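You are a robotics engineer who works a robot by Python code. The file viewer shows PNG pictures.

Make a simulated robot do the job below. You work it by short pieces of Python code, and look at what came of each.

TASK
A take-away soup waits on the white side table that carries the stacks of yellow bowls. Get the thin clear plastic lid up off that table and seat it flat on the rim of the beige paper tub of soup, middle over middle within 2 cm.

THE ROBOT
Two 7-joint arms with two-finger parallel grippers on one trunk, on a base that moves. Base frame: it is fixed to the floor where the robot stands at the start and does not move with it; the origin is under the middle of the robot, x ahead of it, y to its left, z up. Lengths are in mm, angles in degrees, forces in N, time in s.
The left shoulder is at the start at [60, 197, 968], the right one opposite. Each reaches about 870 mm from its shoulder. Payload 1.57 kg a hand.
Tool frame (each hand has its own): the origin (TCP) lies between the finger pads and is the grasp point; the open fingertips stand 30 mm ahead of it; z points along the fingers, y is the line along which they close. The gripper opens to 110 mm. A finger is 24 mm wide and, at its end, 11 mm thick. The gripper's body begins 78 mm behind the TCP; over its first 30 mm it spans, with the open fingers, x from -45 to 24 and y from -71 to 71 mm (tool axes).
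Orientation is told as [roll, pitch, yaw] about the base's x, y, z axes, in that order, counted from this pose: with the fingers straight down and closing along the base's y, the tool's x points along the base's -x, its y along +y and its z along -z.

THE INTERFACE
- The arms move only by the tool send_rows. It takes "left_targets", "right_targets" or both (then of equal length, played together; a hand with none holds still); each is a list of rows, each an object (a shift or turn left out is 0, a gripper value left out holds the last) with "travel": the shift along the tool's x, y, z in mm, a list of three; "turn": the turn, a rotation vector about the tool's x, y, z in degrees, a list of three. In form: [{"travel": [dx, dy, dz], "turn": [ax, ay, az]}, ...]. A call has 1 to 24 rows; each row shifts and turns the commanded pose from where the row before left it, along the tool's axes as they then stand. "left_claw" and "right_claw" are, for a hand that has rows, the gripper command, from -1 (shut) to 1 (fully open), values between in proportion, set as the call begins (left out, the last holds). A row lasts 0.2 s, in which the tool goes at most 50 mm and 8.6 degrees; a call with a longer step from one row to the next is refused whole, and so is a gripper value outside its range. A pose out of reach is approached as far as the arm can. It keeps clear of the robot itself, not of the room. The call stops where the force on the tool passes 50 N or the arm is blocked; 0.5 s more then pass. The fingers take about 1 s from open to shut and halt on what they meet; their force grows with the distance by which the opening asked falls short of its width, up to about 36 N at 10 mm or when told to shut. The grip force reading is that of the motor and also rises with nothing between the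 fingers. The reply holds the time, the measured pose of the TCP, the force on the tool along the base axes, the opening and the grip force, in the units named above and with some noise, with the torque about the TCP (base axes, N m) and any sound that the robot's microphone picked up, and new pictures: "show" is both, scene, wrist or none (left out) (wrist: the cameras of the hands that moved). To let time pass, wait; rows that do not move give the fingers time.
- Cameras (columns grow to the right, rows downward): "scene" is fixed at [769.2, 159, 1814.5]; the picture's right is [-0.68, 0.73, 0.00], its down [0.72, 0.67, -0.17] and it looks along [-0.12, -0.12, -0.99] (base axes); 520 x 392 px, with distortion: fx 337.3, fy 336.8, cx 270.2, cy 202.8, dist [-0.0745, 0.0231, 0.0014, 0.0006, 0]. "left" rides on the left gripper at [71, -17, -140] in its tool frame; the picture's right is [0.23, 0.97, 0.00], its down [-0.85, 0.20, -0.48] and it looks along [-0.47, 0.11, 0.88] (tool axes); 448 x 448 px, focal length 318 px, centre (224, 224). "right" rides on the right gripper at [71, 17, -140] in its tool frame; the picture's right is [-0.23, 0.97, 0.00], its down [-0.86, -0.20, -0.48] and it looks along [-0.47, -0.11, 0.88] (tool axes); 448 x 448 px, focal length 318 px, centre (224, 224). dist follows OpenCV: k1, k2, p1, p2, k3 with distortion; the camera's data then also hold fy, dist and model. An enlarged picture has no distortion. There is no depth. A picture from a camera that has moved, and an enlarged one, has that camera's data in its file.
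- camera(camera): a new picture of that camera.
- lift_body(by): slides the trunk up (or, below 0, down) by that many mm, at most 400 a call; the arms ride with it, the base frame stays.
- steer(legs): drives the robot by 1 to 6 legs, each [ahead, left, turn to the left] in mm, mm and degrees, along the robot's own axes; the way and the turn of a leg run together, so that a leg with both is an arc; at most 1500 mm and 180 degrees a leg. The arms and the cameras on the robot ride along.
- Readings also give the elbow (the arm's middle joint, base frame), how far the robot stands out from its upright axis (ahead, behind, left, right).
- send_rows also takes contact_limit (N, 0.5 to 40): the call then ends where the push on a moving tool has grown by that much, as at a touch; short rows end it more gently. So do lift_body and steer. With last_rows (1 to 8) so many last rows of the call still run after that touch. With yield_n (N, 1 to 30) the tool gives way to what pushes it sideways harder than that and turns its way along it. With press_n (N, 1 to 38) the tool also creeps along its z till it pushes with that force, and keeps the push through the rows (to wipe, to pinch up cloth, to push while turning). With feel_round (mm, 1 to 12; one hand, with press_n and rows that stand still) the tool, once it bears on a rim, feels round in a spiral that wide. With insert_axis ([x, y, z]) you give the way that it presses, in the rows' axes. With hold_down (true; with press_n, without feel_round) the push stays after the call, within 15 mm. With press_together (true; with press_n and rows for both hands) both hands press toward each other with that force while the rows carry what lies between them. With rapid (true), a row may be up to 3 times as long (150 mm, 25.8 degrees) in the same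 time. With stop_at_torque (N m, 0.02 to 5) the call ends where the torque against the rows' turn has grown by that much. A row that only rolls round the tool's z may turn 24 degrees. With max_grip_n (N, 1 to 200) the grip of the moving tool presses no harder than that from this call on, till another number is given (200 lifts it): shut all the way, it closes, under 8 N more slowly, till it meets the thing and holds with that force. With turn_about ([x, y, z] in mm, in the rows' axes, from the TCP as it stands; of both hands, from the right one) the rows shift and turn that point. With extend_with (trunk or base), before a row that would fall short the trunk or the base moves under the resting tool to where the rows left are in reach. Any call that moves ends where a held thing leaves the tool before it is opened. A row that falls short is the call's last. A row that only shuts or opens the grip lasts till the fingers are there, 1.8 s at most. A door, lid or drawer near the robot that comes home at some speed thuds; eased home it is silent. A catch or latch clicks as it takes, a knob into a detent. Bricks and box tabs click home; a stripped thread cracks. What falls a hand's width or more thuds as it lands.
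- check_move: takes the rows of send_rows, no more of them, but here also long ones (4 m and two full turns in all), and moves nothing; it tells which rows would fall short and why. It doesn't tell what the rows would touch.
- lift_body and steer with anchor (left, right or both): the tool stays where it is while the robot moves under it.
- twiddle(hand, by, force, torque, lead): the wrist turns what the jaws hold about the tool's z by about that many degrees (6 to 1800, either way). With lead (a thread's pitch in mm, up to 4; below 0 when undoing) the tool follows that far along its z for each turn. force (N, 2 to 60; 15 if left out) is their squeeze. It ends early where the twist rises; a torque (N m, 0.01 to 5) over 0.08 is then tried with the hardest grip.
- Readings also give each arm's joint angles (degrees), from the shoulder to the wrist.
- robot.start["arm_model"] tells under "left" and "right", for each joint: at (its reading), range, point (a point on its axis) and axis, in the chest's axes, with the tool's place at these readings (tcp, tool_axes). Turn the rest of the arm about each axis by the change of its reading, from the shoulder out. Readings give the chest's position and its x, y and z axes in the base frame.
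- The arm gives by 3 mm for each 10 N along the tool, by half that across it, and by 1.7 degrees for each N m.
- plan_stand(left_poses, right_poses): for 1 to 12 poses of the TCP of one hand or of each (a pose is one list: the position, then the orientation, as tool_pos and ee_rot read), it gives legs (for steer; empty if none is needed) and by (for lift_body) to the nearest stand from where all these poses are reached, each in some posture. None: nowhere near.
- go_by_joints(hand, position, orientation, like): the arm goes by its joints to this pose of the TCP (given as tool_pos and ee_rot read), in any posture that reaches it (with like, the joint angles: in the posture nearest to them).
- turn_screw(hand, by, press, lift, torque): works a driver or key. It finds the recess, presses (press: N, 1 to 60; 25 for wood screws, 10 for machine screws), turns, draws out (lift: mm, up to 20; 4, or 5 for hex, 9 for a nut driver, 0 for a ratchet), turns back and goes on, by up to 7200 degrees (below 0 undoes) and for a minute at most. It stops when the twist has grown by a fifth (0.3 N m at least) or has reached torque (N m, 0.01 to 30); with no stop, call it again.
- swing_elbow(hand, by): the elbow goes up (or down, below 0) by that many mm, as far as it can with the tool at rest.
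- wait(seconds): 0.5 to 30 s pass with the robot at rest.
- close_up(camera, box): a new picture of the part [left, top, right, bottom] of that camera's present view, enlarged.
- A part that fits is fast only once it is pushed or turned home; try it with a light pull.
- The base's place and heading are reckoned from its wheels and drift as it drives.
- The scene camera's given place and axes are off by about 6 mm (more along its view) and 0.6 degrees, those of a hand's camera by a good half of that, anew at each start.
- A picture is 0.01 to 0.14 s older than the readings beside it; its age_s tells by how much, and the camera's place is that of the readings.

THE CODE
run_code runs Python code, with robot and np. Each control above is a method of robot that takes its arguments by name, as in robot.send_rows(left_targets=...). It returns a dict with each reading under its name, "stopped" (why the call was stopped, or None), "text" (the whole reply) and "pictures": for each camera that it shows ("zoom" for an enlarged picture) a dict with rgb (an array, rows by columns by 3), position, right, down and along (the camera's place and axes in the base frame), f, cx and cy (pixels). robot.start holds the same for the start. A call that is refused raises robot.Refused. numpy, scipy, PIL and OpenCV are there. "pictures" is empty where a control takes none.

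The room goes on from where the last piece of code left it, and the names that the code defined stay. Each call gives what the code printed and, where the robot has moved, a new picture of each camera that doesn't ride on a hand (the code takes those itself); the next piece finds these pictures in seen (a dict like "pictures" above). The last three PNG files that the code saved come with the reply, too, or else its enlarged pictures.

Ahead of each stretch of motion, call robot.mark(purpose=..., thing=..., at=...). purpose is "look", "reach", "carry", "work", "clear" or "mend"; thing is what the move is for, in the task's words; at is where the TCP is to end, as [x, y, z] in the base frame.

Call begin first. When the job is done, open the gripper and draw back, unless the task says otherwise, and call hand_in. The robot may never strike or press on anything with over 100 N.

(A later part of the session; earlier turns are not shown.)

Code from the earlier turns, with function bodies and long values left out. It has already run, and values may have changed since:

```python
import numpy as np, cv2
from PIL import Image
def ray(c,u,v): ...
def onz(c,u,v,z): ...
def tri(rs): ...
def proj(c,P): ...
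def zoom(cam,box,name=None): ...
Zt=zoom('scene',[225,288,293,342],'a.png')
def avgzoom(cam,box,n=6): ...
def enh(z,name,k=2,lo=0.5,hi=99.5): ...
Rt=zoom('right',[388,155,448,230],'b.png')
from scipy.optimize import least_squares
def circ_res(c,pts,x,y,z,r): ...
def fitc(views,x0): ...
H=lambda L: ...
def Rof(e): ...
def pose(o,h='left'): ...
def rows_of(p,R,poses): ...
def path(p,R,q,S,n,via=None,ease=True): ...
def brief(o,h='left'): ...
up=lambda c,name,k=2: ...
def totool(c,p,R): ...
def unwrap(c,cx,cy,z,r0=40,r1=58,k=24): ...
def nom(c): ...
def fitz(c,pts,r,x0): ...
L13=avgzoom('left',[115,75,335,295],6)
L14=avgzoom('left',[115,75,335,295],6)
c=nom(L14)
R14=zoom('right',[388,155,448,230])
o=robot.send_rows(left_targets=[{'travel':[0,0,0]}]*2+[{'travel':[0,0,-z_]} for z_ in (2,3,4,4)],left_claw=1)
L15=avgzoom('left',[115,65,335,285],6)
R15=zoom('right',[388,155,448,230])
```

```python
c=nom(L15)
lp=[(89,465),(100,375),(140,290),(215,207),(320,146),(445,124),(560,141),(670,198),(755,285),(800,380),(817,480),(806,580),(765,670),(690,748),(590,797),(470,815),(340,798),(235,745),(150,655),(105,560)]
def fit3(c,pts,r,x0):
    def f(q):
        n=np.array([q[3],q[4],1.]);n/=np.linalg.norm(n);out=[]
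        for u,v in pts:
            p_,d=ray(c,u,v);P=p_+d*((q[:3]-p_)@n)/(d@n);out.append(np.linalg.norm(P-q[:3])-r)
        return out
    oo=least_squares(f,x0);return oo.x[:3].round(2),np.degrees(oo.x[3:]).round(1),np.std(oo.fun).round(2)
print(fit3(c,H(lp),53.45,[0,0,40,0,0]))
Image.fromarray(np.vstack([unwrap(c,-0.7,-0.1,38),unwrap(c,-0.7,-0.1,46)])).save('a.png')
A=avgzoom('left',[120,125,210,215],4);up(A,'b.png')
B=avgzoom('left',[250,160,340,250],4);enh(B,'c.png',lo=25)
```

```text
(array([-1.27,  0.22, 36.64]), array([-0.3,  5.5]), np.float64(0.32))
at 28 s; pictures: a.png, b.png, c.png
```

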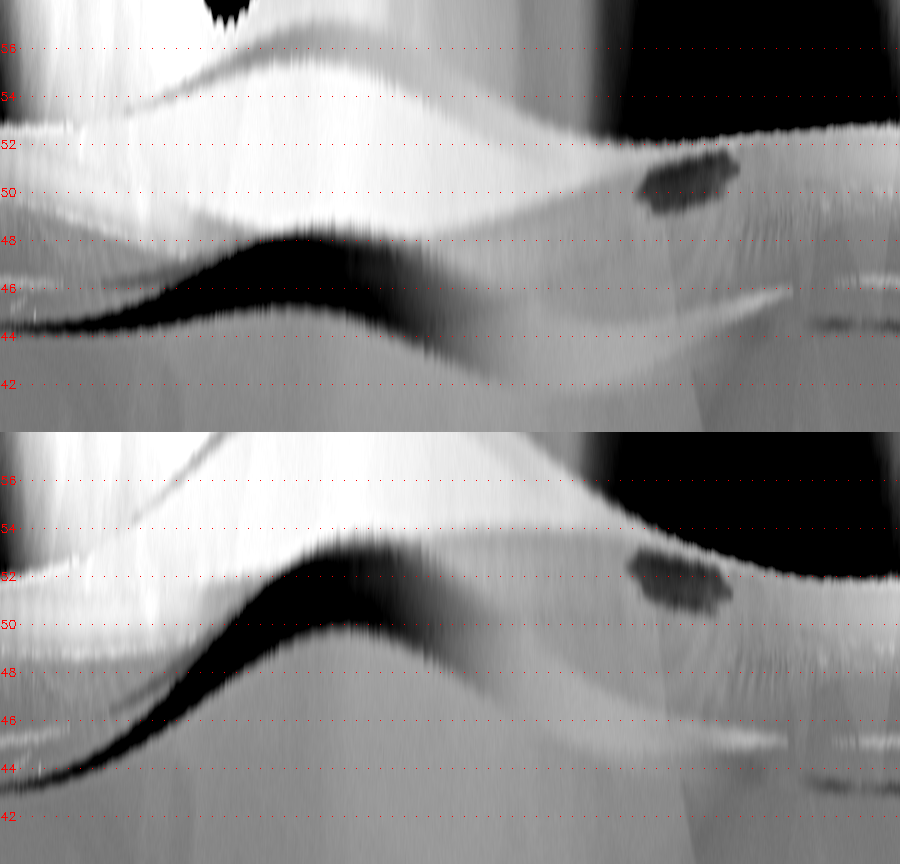

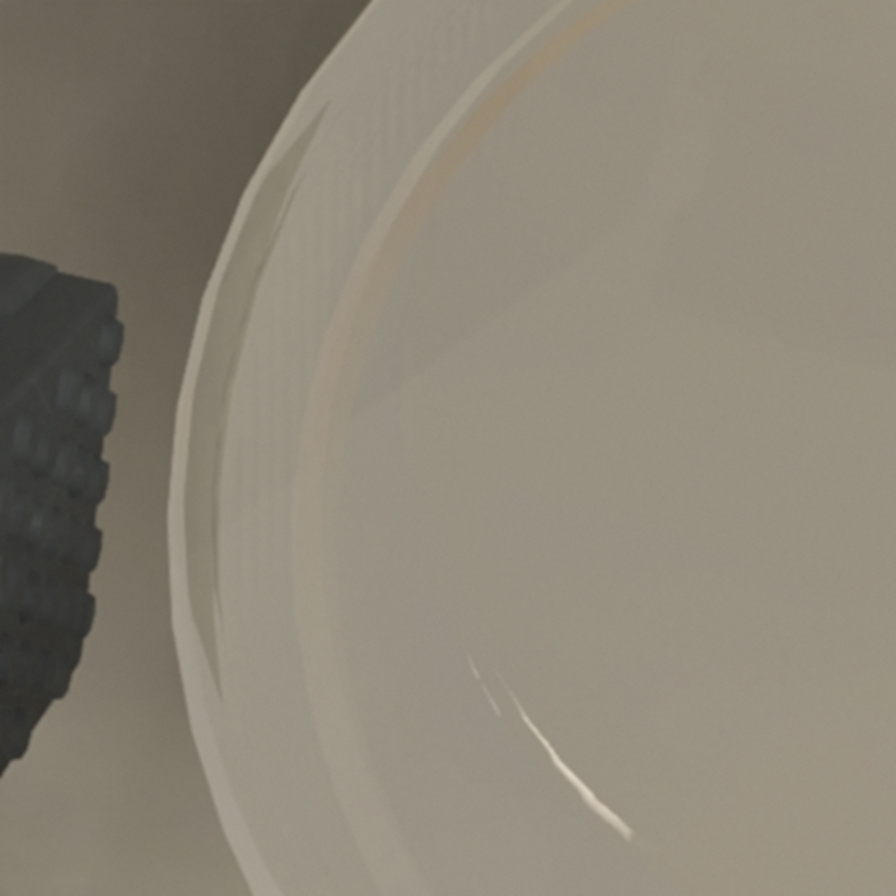

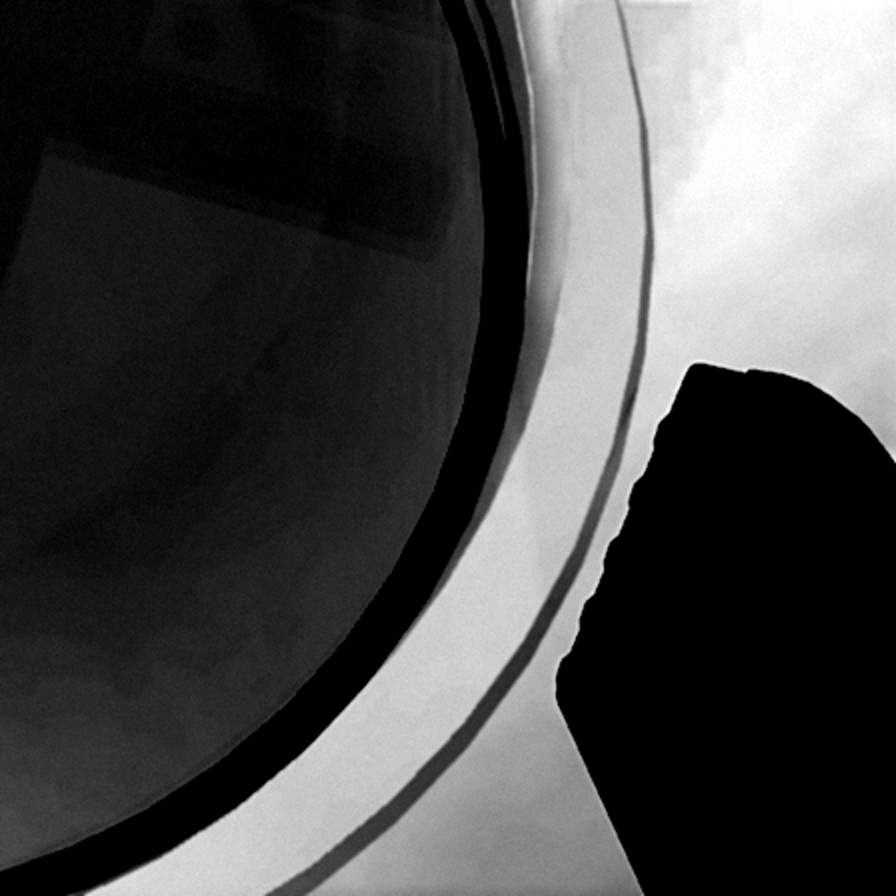

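```python
robot.mark(purpose='mend',thing='thin clear plastic lid',at=[887.,231.5,902.])
o=robot.send_rows(left_targets=[{'travel':v} for v in ([-0.6,0,2.2],[-0.6,-0.6,1.8],[0,-1.2,0.3],[0,-1.2,0.2],[0,-1.0,0.2])],contact_limit=4);brief(o)
def look(zs=(34,41.5)):
    L=avgzoom('left',[115,65,335,285],5);enh(L,'b.png',lo=15);c=nom(L)
    print(L['position'])
    Image.fromarray(np.vstack([unwrap(c,*z_) for z_ in zs])).save('a.png')
    B=avgzoom('left',[250,160,340,250],3);up(B,'c.png')
    return L
L16=look([(-0.7,2.5,33),(-0.7,2.5,41.3)])
```

```text
t 29.4 stopped None {'tool_pos': [888.4, 232.9, 911.3], 'ee_rot': [0.1, 0.2, 6.1], 'force': [0.3, -1.4, -0.4], 'ft_torque': [0.03, 0.0, 0.02], 'gripper_width': 109.9, 'grip_force': 0.1, 'joint angles': [-2.5, 30.8, 2.1, 76.9, -1.1, 72.4, 33.9]}
[ 821.9  208.8 1051.1]
at 29 s; pictures: scene, b.png, a.png, c.png
```

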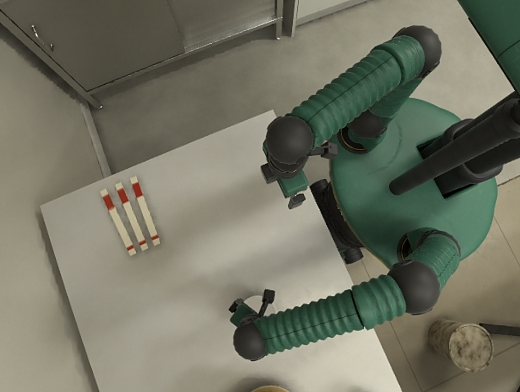

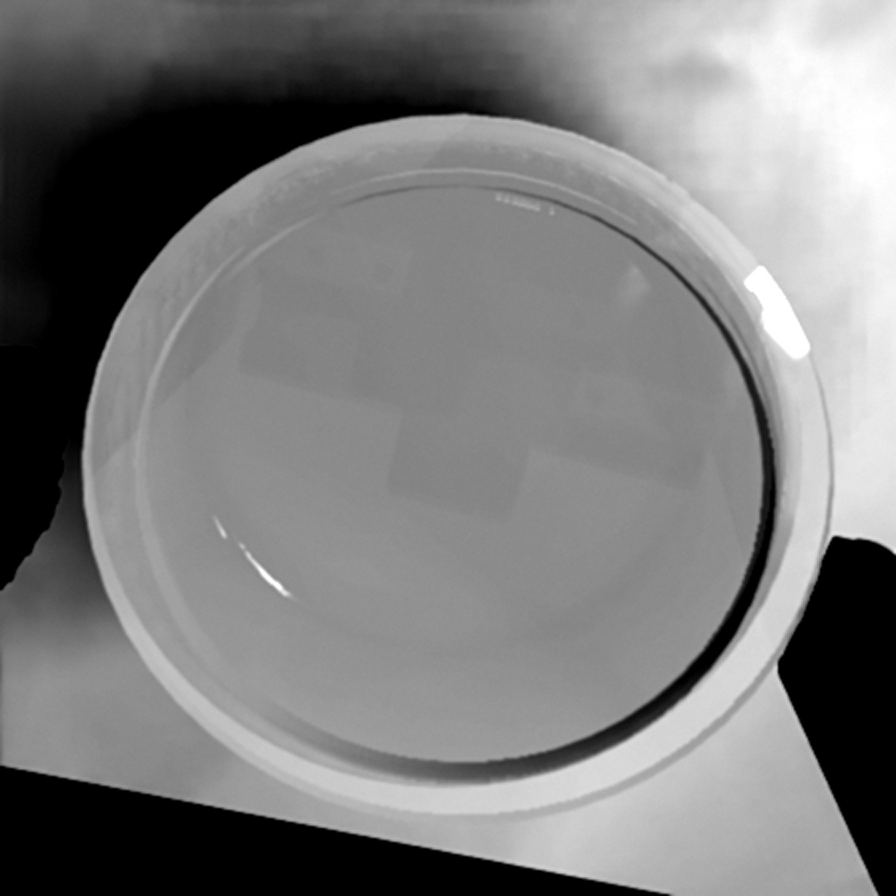

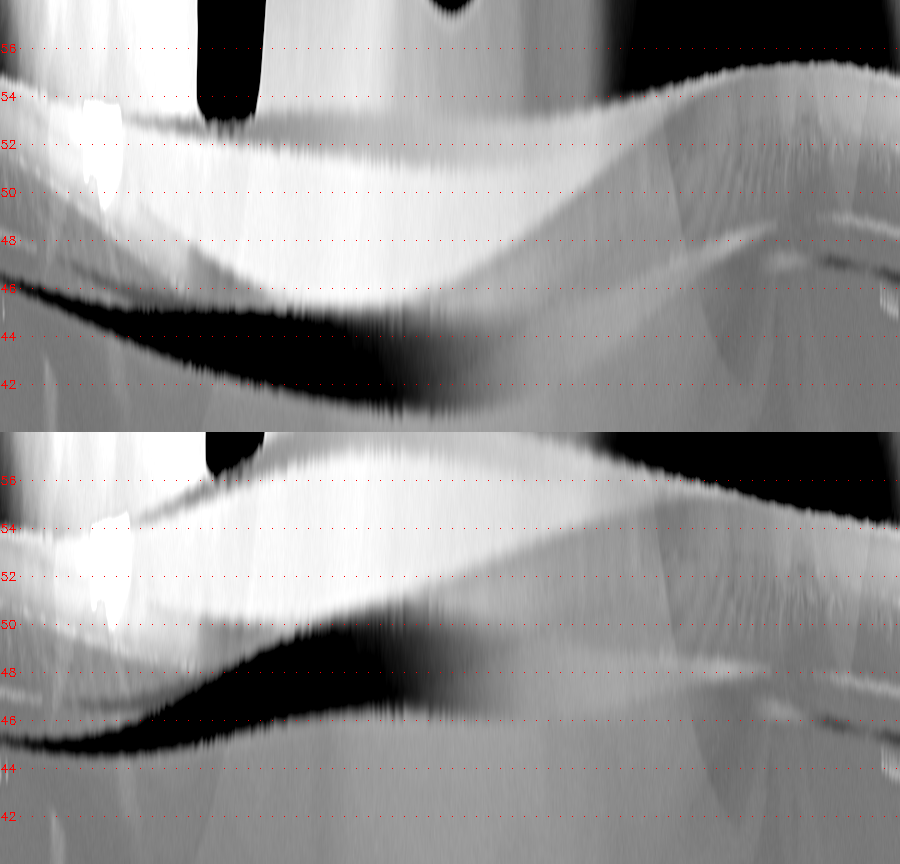

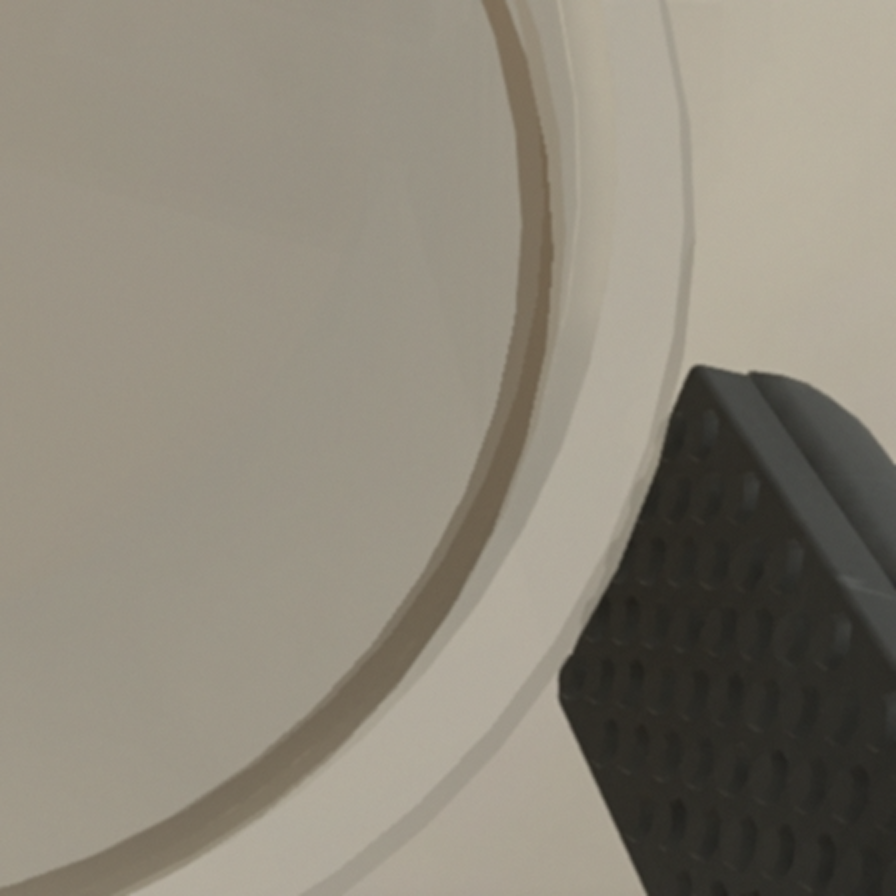

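```python
c=nom(L16)
lp=[(83,465),(95,375),(135,285),(210,200),(320,137),(465,114),(580,134),(680,187),(762,267),(816,370),(834,475),(825,565),(778,672),(700,750),(600,798),(480,816),(345,798),(235,745),(147,655),(100,560)]
print('lid',fit3(c,H(lp),53.45,[0,0,40,0,0]))
R16=zoom('right',[388,155,448,230])
Image.fromarray(np.vstack([np.hstack([Rt['rgb'],R14['rgb']]),np.hstack([R15['rgb'],R16['rgb']])])).save('a.png')
for q in (Rt,R14,R15,R16): print(q['position'],q['along'])
S16=zoom('scene',[225,288,293,342])
Image.fromarray(np.vstack([Zt['rgb'],S16['rgb']])).save('b.png')
```

```text
lid (array([ 0.84,  0.58, 31.71]), array([1.8, 4.8]), np.float64(0.31))
[ 548.2  100.2 1238.1] [ 0.3814 -0.2843 -0.8796]
[ 546.2   99.6 1236.5] [ 0.3836 -0.2838 -0.8788]
[ 546.3   99.7 1236.5] [ 0.3836 -0.2839 -0.8788]
[ 546.3   99.8 1236.5] [ 0.3837 -0.2839 -0.8788]
at 29 s; pictures: a.png, b.png
```

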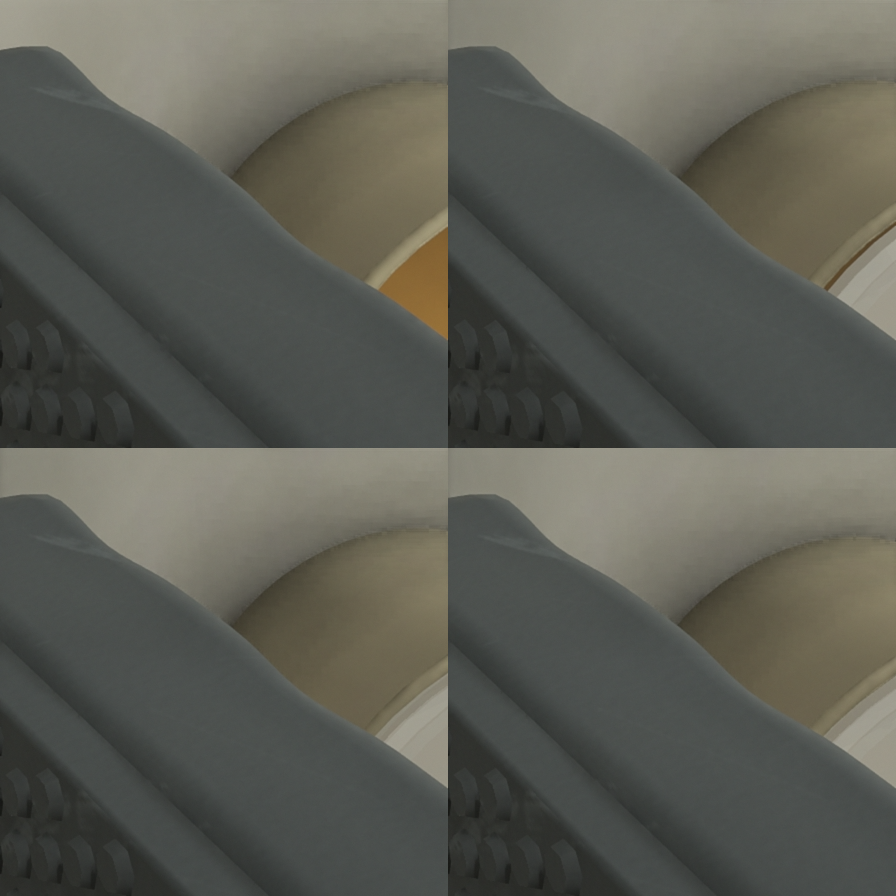

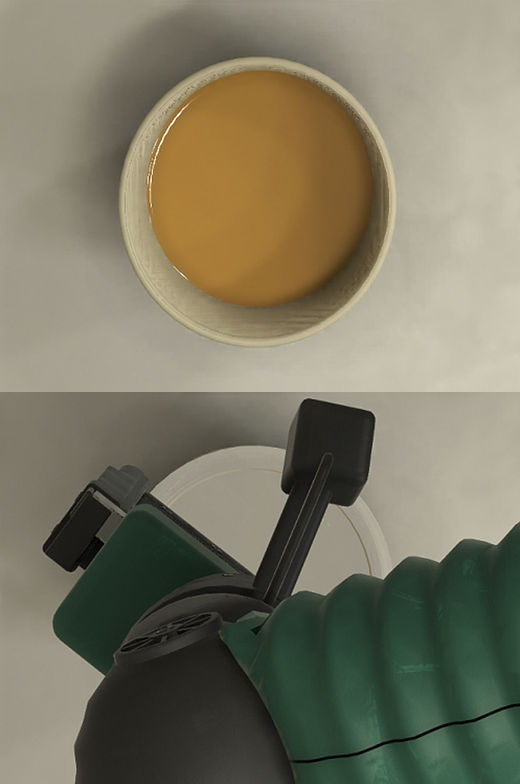

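```python
robot.mark(purpose='work',thing='thin clear plastic lid',at=[888.,233.,905.])
o=robot.send_rows(left_targets=[{'travel':[0,1.2,-2]},{'travel':[0,0,-4.5]}]);brief(o)
o=robot.send_rows(left_targets=[{'travel':[0,0,0]}],left_claw=-1+2*76/110);brief(o)
L17=avgzoom('left',[115,65,335,285],3);enh(L17,'a.png',lo=25)
o=robot.send_rows(left_targets=[{'travel':[0,-0.15,1.2]}]*15,contact_limit=12);brief(o);print(o['text'].split('\n')[-2:])
L18=avgzoom('left',[115,65,335,285],4);enh(L18,'b.png',lo=25)
R18=zoom('right',[388,155,448,230]);up(R18,'c.png')
```

```text
t 30.0 stopped None {'tool_pos': [886.7, 234.1, 918.8], 'ee_rot': [0.0, 0.1, 6.1], 'force': [-0.1, 1.0, -0.5], 'ft_torque': [0.01, 0.0, -0.02], 'gripper_width': 109.9, 'grip_force': 0.1, 'joint angles': [-2.4, 30.1, 2.1, 76.8, -1.1, 73.1, 33.8]}
t 32.5 stopped None {'tool_pos': [886.6, 234.5, 919.3], 'ee_rot': [-0.2, 0.5, 6.1], 'force': [0.0, 0.0, 0.3], 'mean force': [0.03, -0.16, 0.09], 'ft_torque': [-0.03, -0.01, 0.0], 'gripper_width': 77.2, 'grip_force': 0.0, 'joint angles': [-2.2, 30.1, 2.1, 76.7, -0.8, 73.3, 33.5]}
t 35.8 stopped None {'tool_pos': [886.7, 233.4, 905.2], 'ee_rot': [0.2, 0.2, 6.1], 'force': [0.3, 0.9, 3.6], 'ft_torque': [0.12, -0.03, 0.02], 'gripper_width': 77.2, 'grip_force': 0.2, 'joint angles': [-2.7, 31.0, 2.0, 78.2, -1.1, 71.1, 34.0]}
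['chest position: [315.6, 299.5, 967.7]', 'chest axes: [[0.9196, -0.3928, -0.0015], [0.3928, 0.9196, 0.0], [0.0014, -0.0006, 1.0]]']
at 36 s; pictures: scene, a.png, b.png, c.png
```

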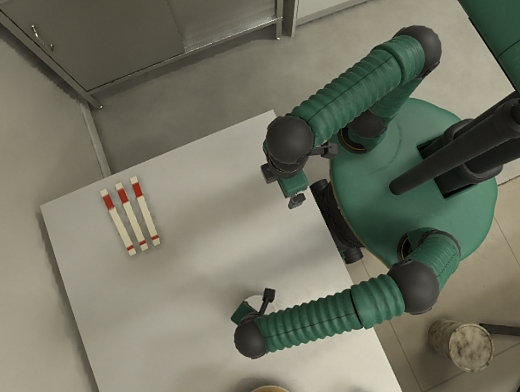

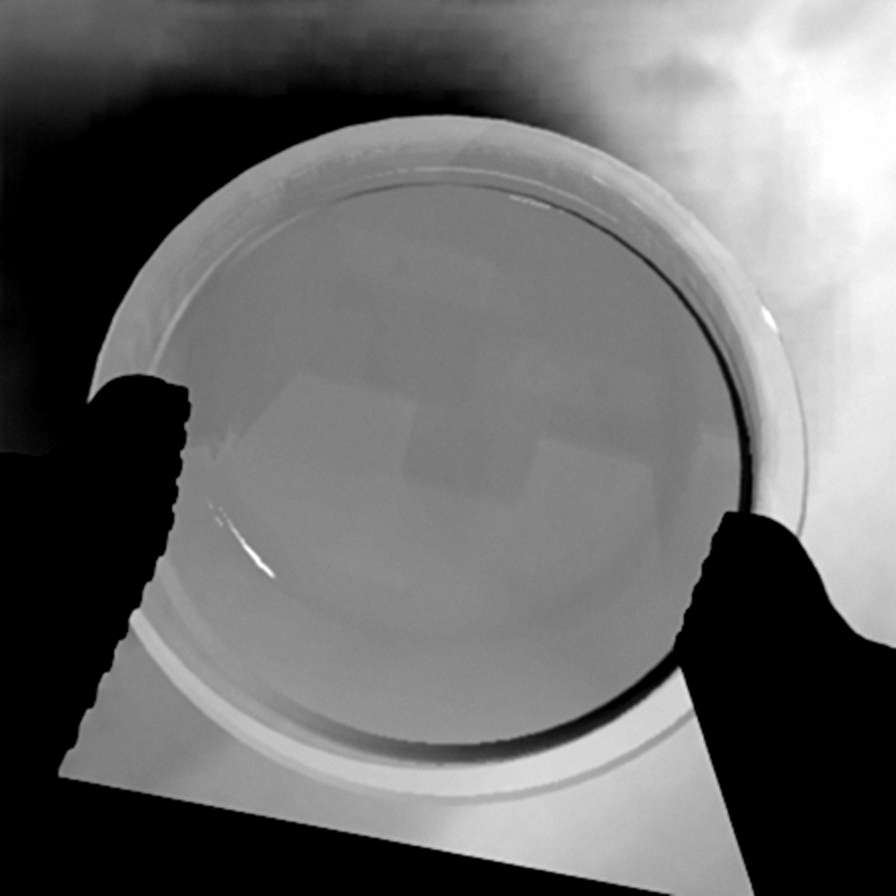

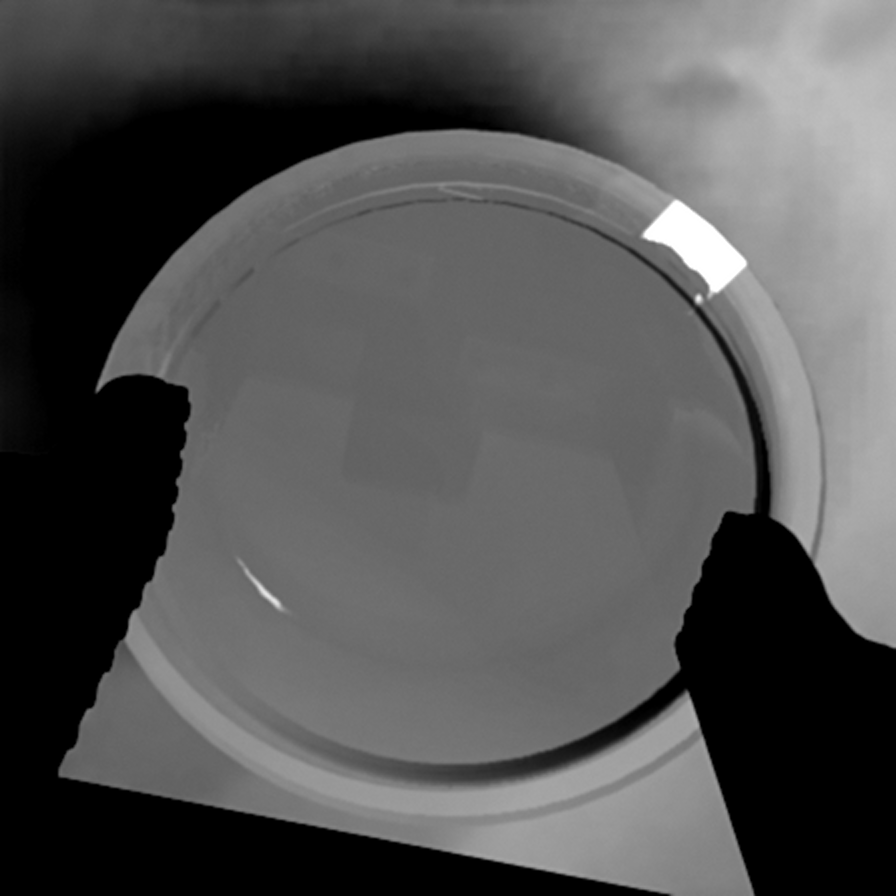

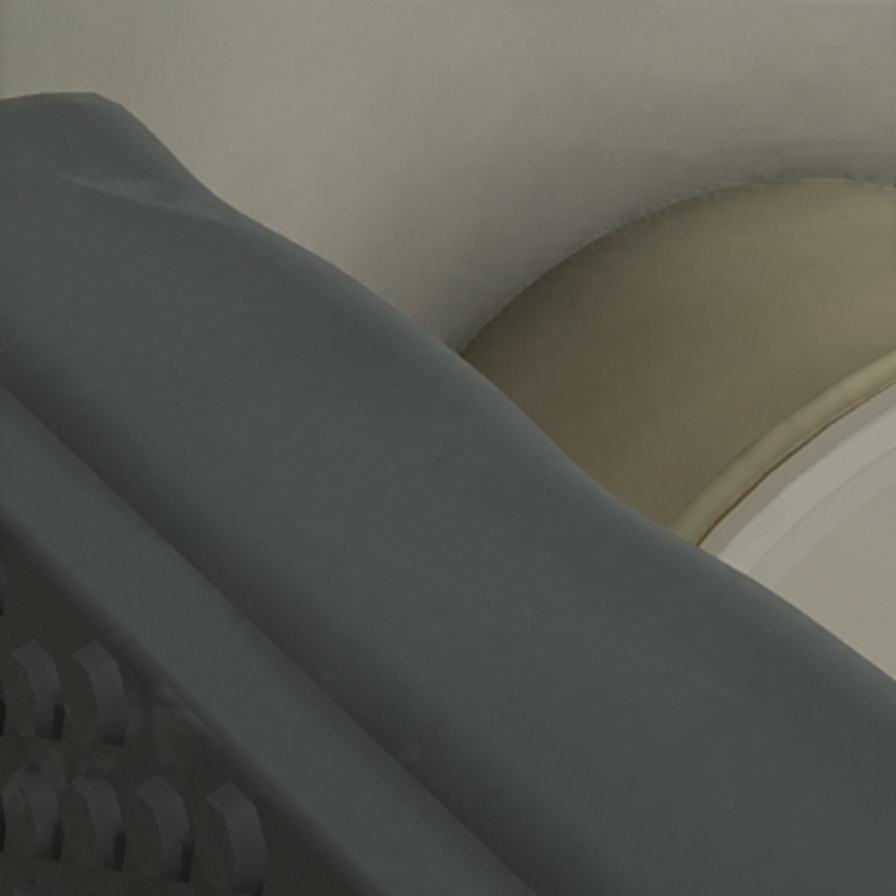

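```python
print(o['text'])
R19=zoom('right',[388,155,448,230])
for q in (R16,R18,R19): print(q['position'],q['along'],q['cx'],q['cy'],q['f'])
Image.fromarray(np.vstack([np.hstack([Rt['rgb'],R16['rgb']]),np.hstack([R18['rgb'],R19['rgb']])])).save('a.png')
S19=zoom('scene',[225,288,293,342])
Image.fromarray(np.vstack([S16['rgb'],S19['rgb']])).save('b.png')
L19=avgzoom('left',[115,65,335,285],5);c=nom(L19)
Image.fromarray(np.vstack([unwrap(c,-0.7,1,32.5),unwrap(c,-0.7,1,38)])).save('c.png')
```

```text
t: 35.8
left_tool_pos: [886.7, 233.4, 905.2]
left_ee_rot: [0.2, 0.2, 6.1]
left_force: [0.3, 0.9, 3.6]
left_ft_torque: [0.12, -0.03, 0.02]
left_gripper_width: 77.2
left_grip_force: 0.2
left_joint angles: [-2.7, 31.0, 2.0, 78.2, -1.1, 71.1, 34.0]
left_elbow: [617.2, 374.6, 1213.6]
right_tool_pos: [605.0, 54.9, 1099.2]
right_ee_rot: [0.0, 0.1, -23.1]
right_force: [-0.1, 0.6, 0.1]
right_ft_torque: [-0.02, 0.01, -0.01]
right_gripper_width: 110.0
right_grip_force: 0.0
right_joint angles: [-11.3, -4.7, 4.3, 89.7, 0.3, 95.0, 15.6]
right_elbow: [300.6, 96.5, 1283.1]
left joints allow a turn about the tool's z of: [240.0, -150.0]
trunk travel left (down, up): [-463.0, 527.0]
robot x, y, heading: [313.5, 300.1, -23.1]
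stands out: [602.0, 313.0, 301.0, 308.0]
chest position: [315.6, 299.5, 967.7]
chest axes: [[0.9196, -0.3928, -0.0015], [0.3928, 0.9196, 0.0], [0.0014, -0.0006, 1.0]]
[ 546.3   99.8 1236.5] [ 0.3837 -0.2839 -0.8788] -890.0 412.2 1902.6
[ 546.1   99.7 1236.5] [ 0.3838 -0.2838 -0.8787] -890.0 412.2 1902.6
[ 546.1   99.7 1236.5] [ 0.3838 -0.2838 -0.8787] -890.0 412.2 1902.6
at 36 s; pictures: a.png, b.png, c.png
```

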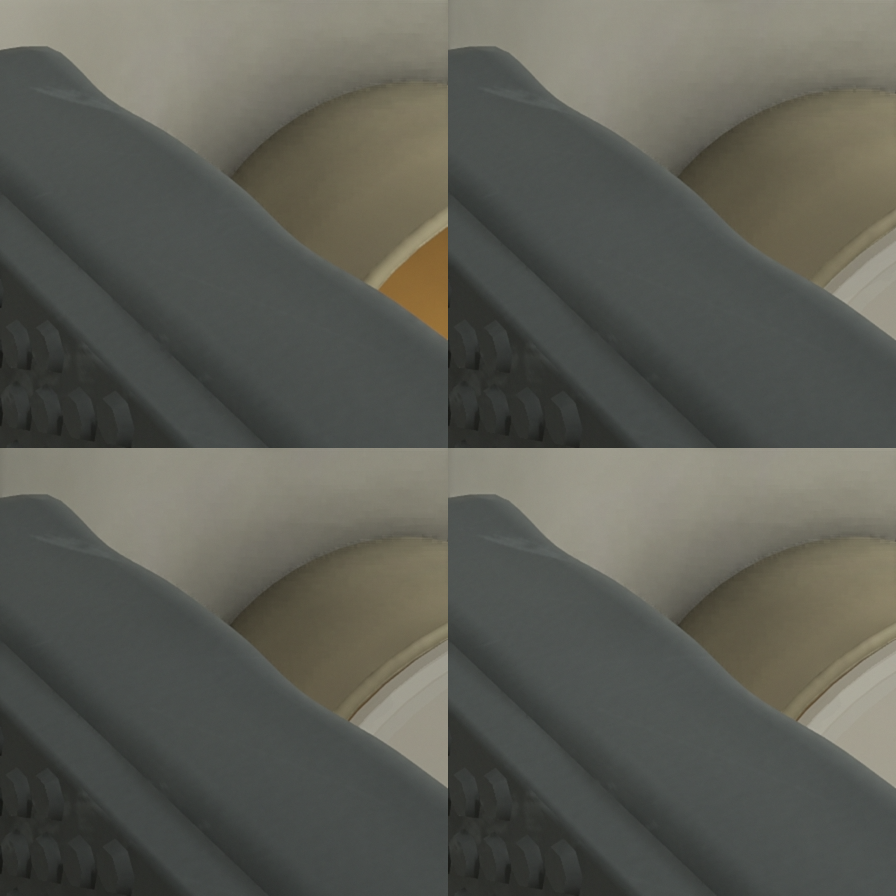

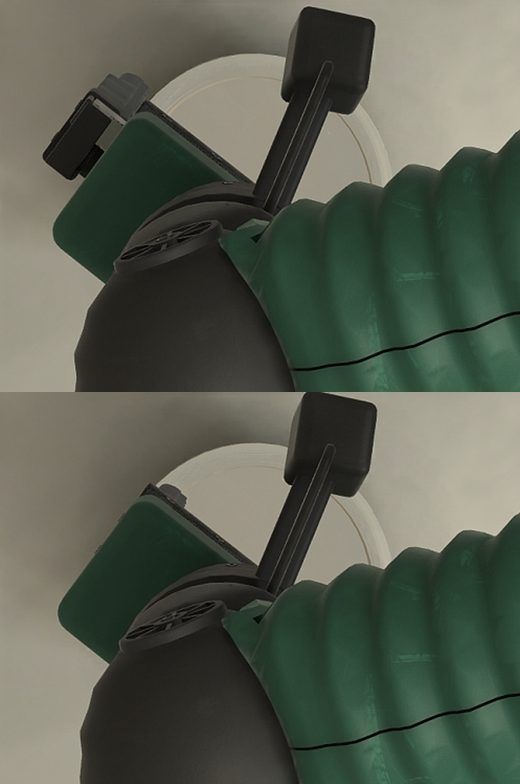

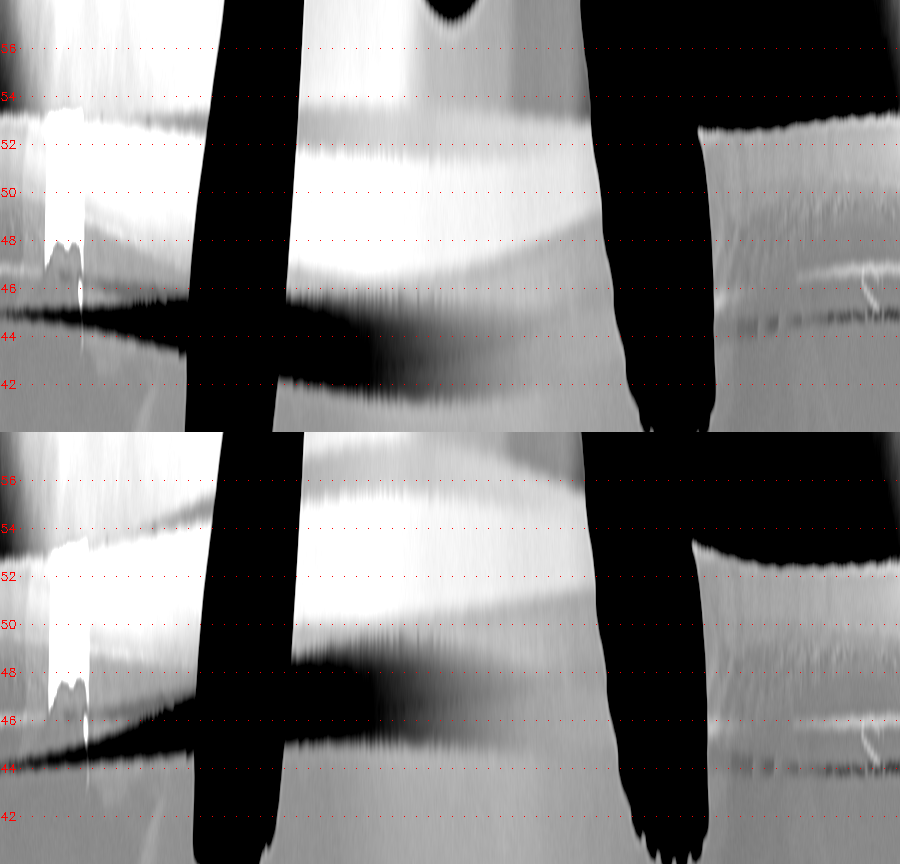

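```python
print(L18['position'],L19['position'])
robot.mark(purpose='clear',thing='thin clear plastic lid',at=[887.,233.,925.])
o=robot.send_rows(left_targets=[{'travel':[0,0,-z_]} for z_ in (1.5,2,2,2,2,2.5,4,6)]);brief(o);print(o['text'].split('\n')[-2:])
L20=avgzoom('left',[115,65,335,285],5);enh(L20,'b.png',lo=25);print(L20['position'])
R20=zoom('right',[388,155,448,230])
Image.fromarray(np.vstack([np.hstack([Rt['rgb'],R16['rgb']]),np.hstack([R19['rgb'],R20['rgb']])])).save('a.png')
```

```text
[ 819.7  207.7 1043.5] [ 819.8  207.7 1043.3]
t 38.1 stopped None {'tool_pos': [889.1, 231.6, 921.8], 'ee_rot': [-0.1, 0.4, 6.1], 'force': [-0.2, 0.1, -0.6], 'ft_torque': [-0.01, -0.02, -0.01], 'gripper_width': 77.2, 'grip_force': 0.0, 'joint angles': [-2.6, 30.5, 2.1, 75.3, -0.8, 74.4, 33.8]}
['chest position: [316.0, 299.4, 967.6]', 'chest axes: [[0.9196, -0.3929, -0.0019], [0.3929, 0.9196, -0.0001], [0.0018, -0.0007, 1.0]]']
[ 821.5  207.1 1063.3]
at 38 s; pictures: scene, b.png, a.png
```

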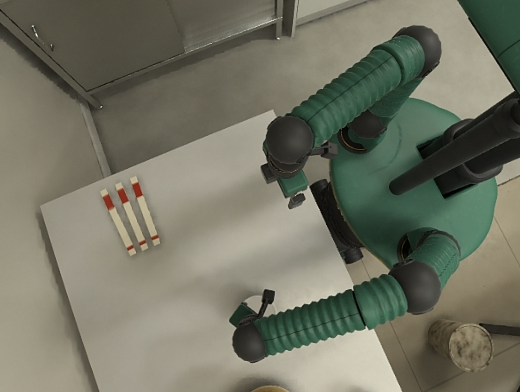

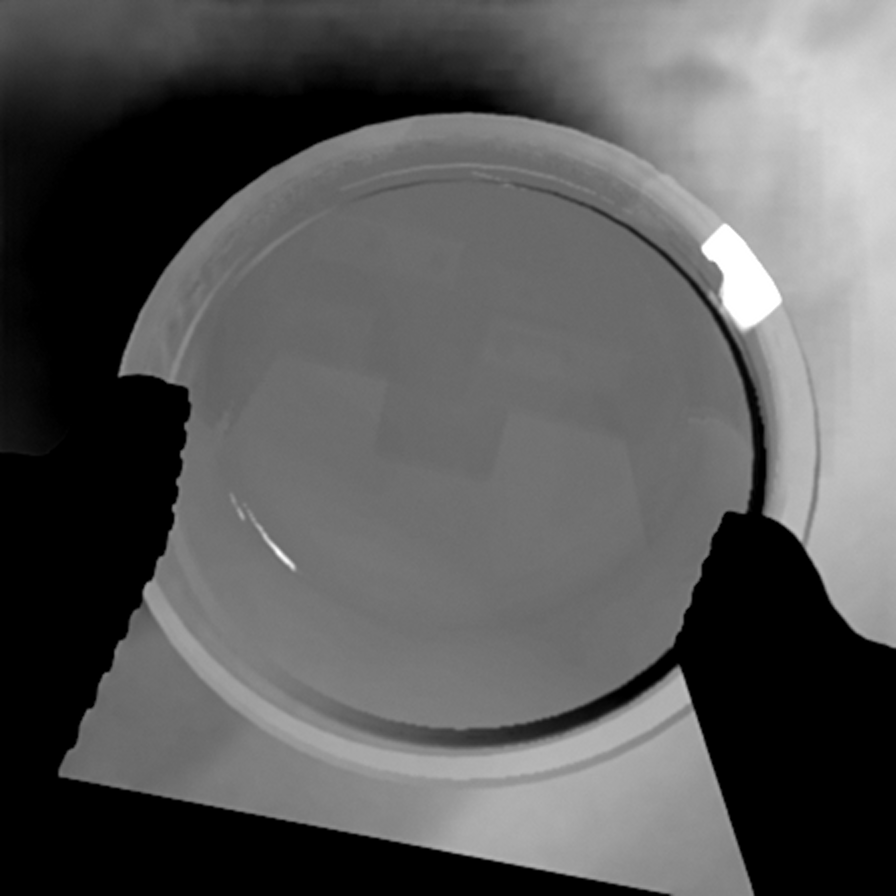

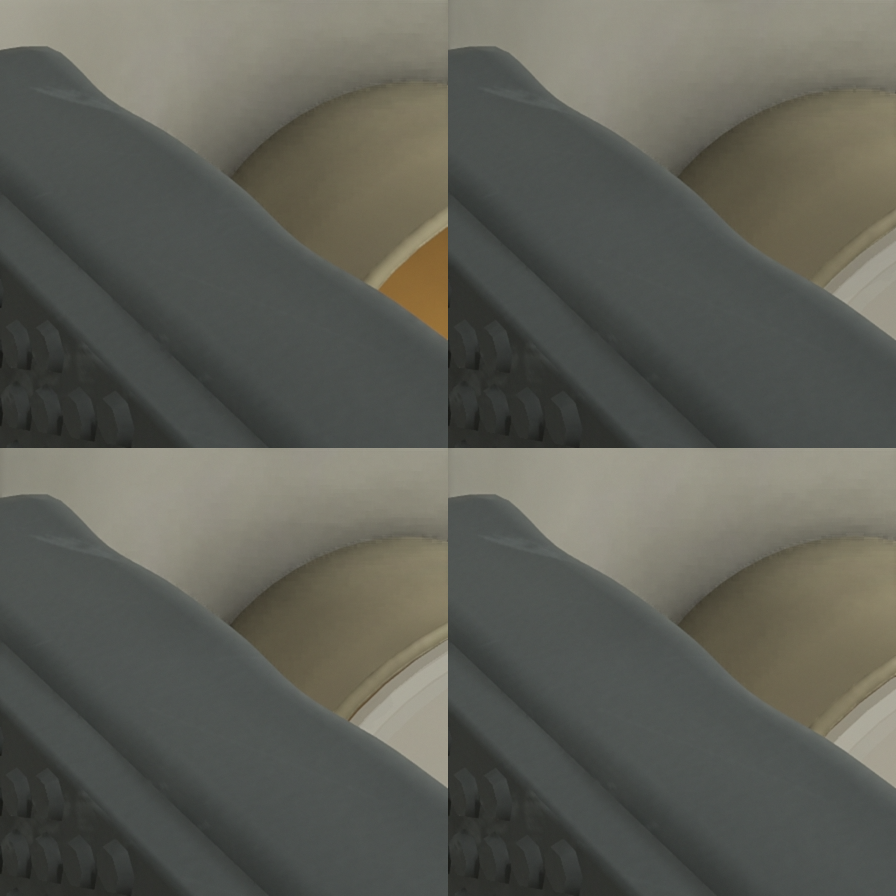

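```python
o=robot.wait(seconds=1.5);brief(o)
L21=avgzoom('left',[115,65,335,285],6);enh(L21,'b.png',lo=25);c=nom(L21)
lp=[(120,372),(150,295),(220,210),(330,139),(468,112),(580,132),(670,180),(725,224),(781,298),(810,380),(820,455),(807,538),(688,708),(600,762),(470,788),(340,768),(240,715),(175,645),(146,596)]
print('lid',fit3(c,H(lp),53.45,[0,0,40,0,0]))
Image.fromarray(np.vstack([unwrap(c,0.5,2.5,46.5),unwrap(c,0.5,2.5,53.8)])).save('a.png')
print(np.abs(L21['avg']-L20['avg']).mean())
```

```text
t 39.6 stopped None {'tool_pos': [889.3, 231.6, 921.6], 'ee_rot': [-0.1, 0.4, 6.1], 'force': [0.3, 0.1, -0.1], 'mean force': [-0.03, -0.35, 0.07], 'ft_torque': [0.0, 0.03, 0.0], 'gripper_width': 77.2, 'grip_force': 0.1, 'joint angles': [-2.6, 30.5, 2.1, 75.3, -0.8, 74.3, 33.8]}
lid (array([-0.16,  2.65, 44.65]), array([-1.4,  0.7]), np.float64(0.22))
2.4118750885770974
at 40 s; pictures: scene, b.png, a.png
```

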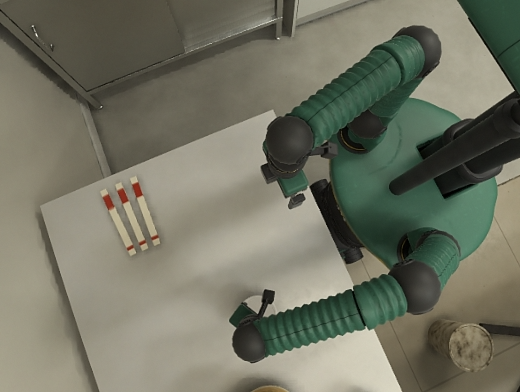

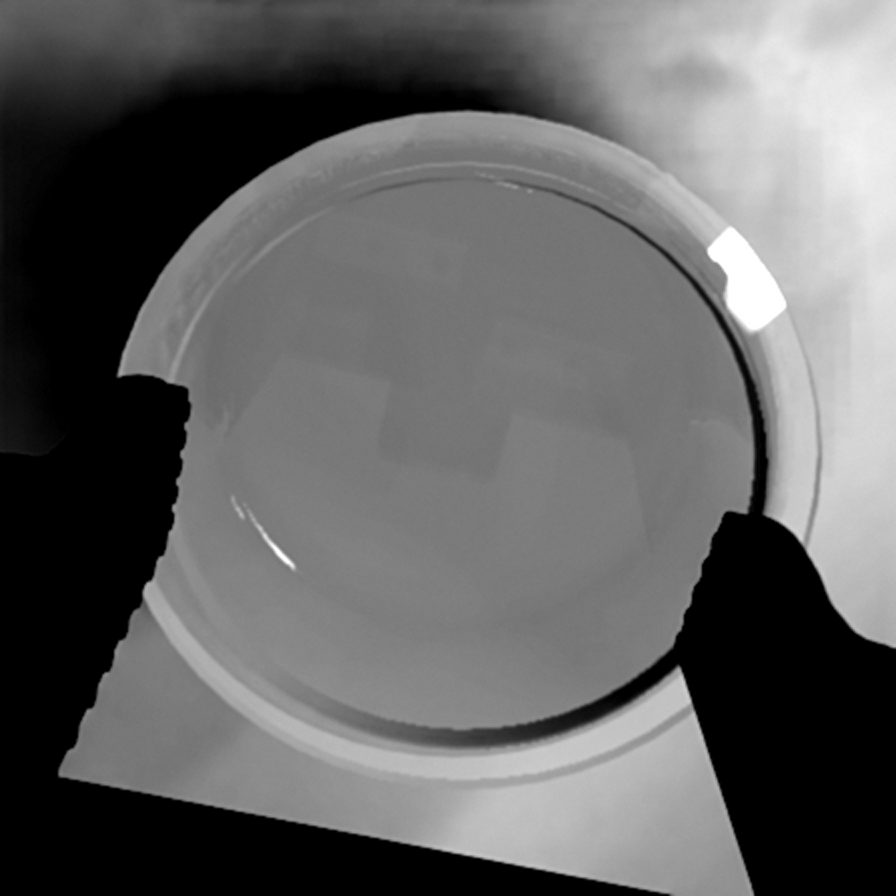

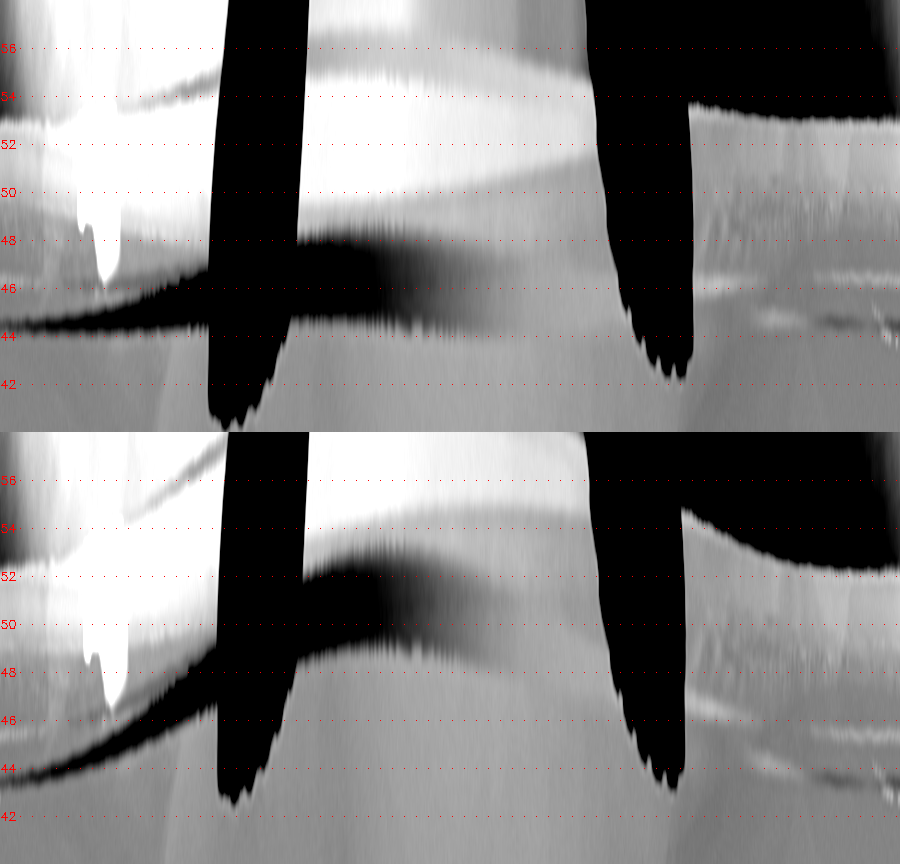

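```python
def shift(A,B,box,m=70):
    x0,y0,x1,y1=box
    f=lambda z:(lambda g:g-cv2.GaussianBlur(g,(0,0),6))(cv2.GaussianBlur(z['avg'].mean(2).astype('float32'),(0,0),1))
    a=f(A)[y0:y1,x0:x1];b=f(B)[y0-m//2:y1+m//2,x0-m//2:x1+m//2]
    r_=cv2.matchTemplate(b,a,cv2.TM_CCOEFF_NORMED);_,v,_,l_=cv2.minMaxLoc(r_);return 2*(l_[0]-m//2),2*(l_[1]-m//2),round(v,2)
print(shift(L20,L21,(170,180,280,250)))
for i in range(2):
    o=robot.wait(seconds=3)
    L22=avgzoom('left',[115,65,335,285],4);print(o['t'],shift(L20,L22,(170,180,280,250)),L22['position'],L22['along'])
enh(L22,'b.png',lo=25)
```

```text
(4, 2, 0.87)
42.6 (4, 2, 0.84) [ 821.6  207.1 1063.1] [ 0.446   0.155  -0.8815]
45.6 (4, 2, 0.85) [ 821.6  207.1 1063.1] [ 0.4459  0.1549 -0.8816]
at 46 s; pictures: scene, b.png
```

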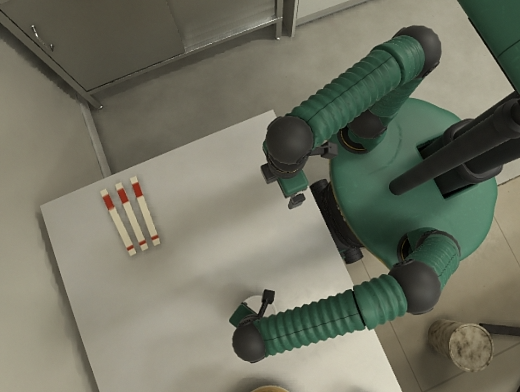

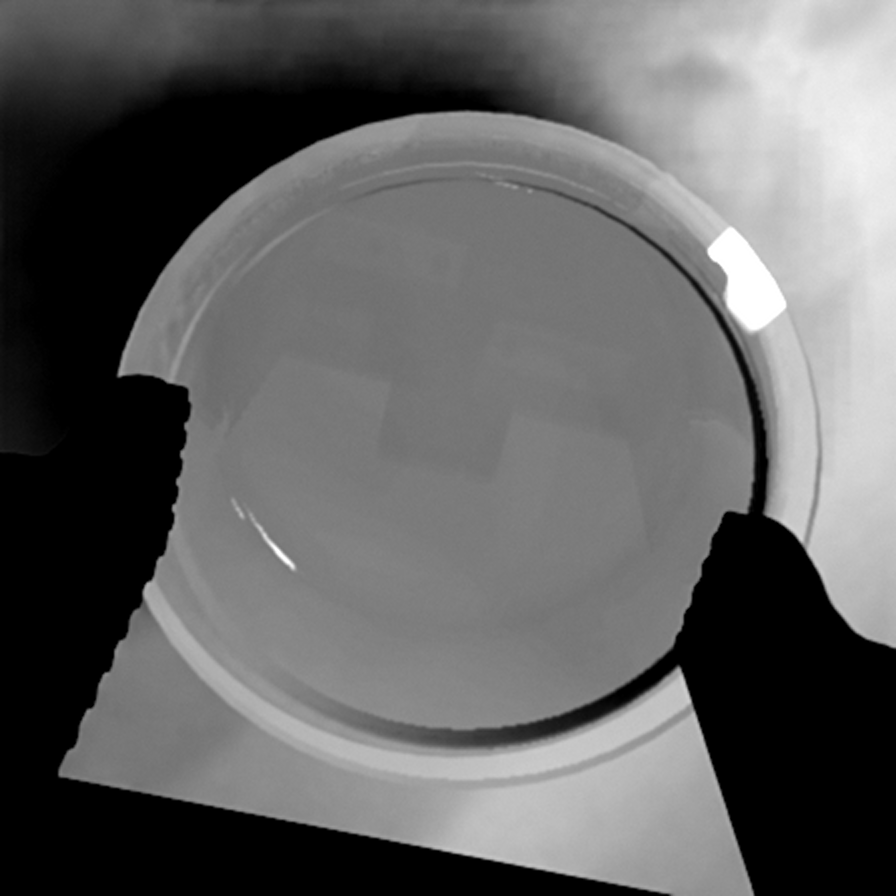

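```python
robot.mark(purpose='clear',thing='thin clear plastic lid',at=[800.,320.,1020.])
p,R=pose(o)
PP=path(p,R,[800,320,1020],Rof([0,0,-20]),7,via=[[p[0],p[1],1000]])
o=robot.send_rows(left_targets=rows_of(p,R,PP),left_claw=1,show='wrist');brief(o)
Sf=avgzoom('scene',[225,288,293,342],4);up(Sf,'a.png')
lf=robot.camera(camera='left')['pictures']['left'];u_,v_=proj(lf,[889,234,865])[0];print(u_,v_)
Lf=zoom('left',[u_-65,v_-65,u_+65,v_+65]);up(Lf,'b.png')
```

```text
t 47.5 stopped None {'tool_pos': [798.0, 319.7, 1020.5], 'ee_rot': [0.0, -0.7, -20.3], 'force': [0.6, 0.3, -0.5], 'ft_torque': [0.05, -0.02, -0.05], 'gripper_width': 110.0, 'grip_force': 0.0, 'joint angles': [5.4, 5.2, 4.1, 93.2, -0.4, 81.0, 1.5]}
155.19708224148238 231.04178873471292
at 47 s; pictures: scene, a.png, b.png
```

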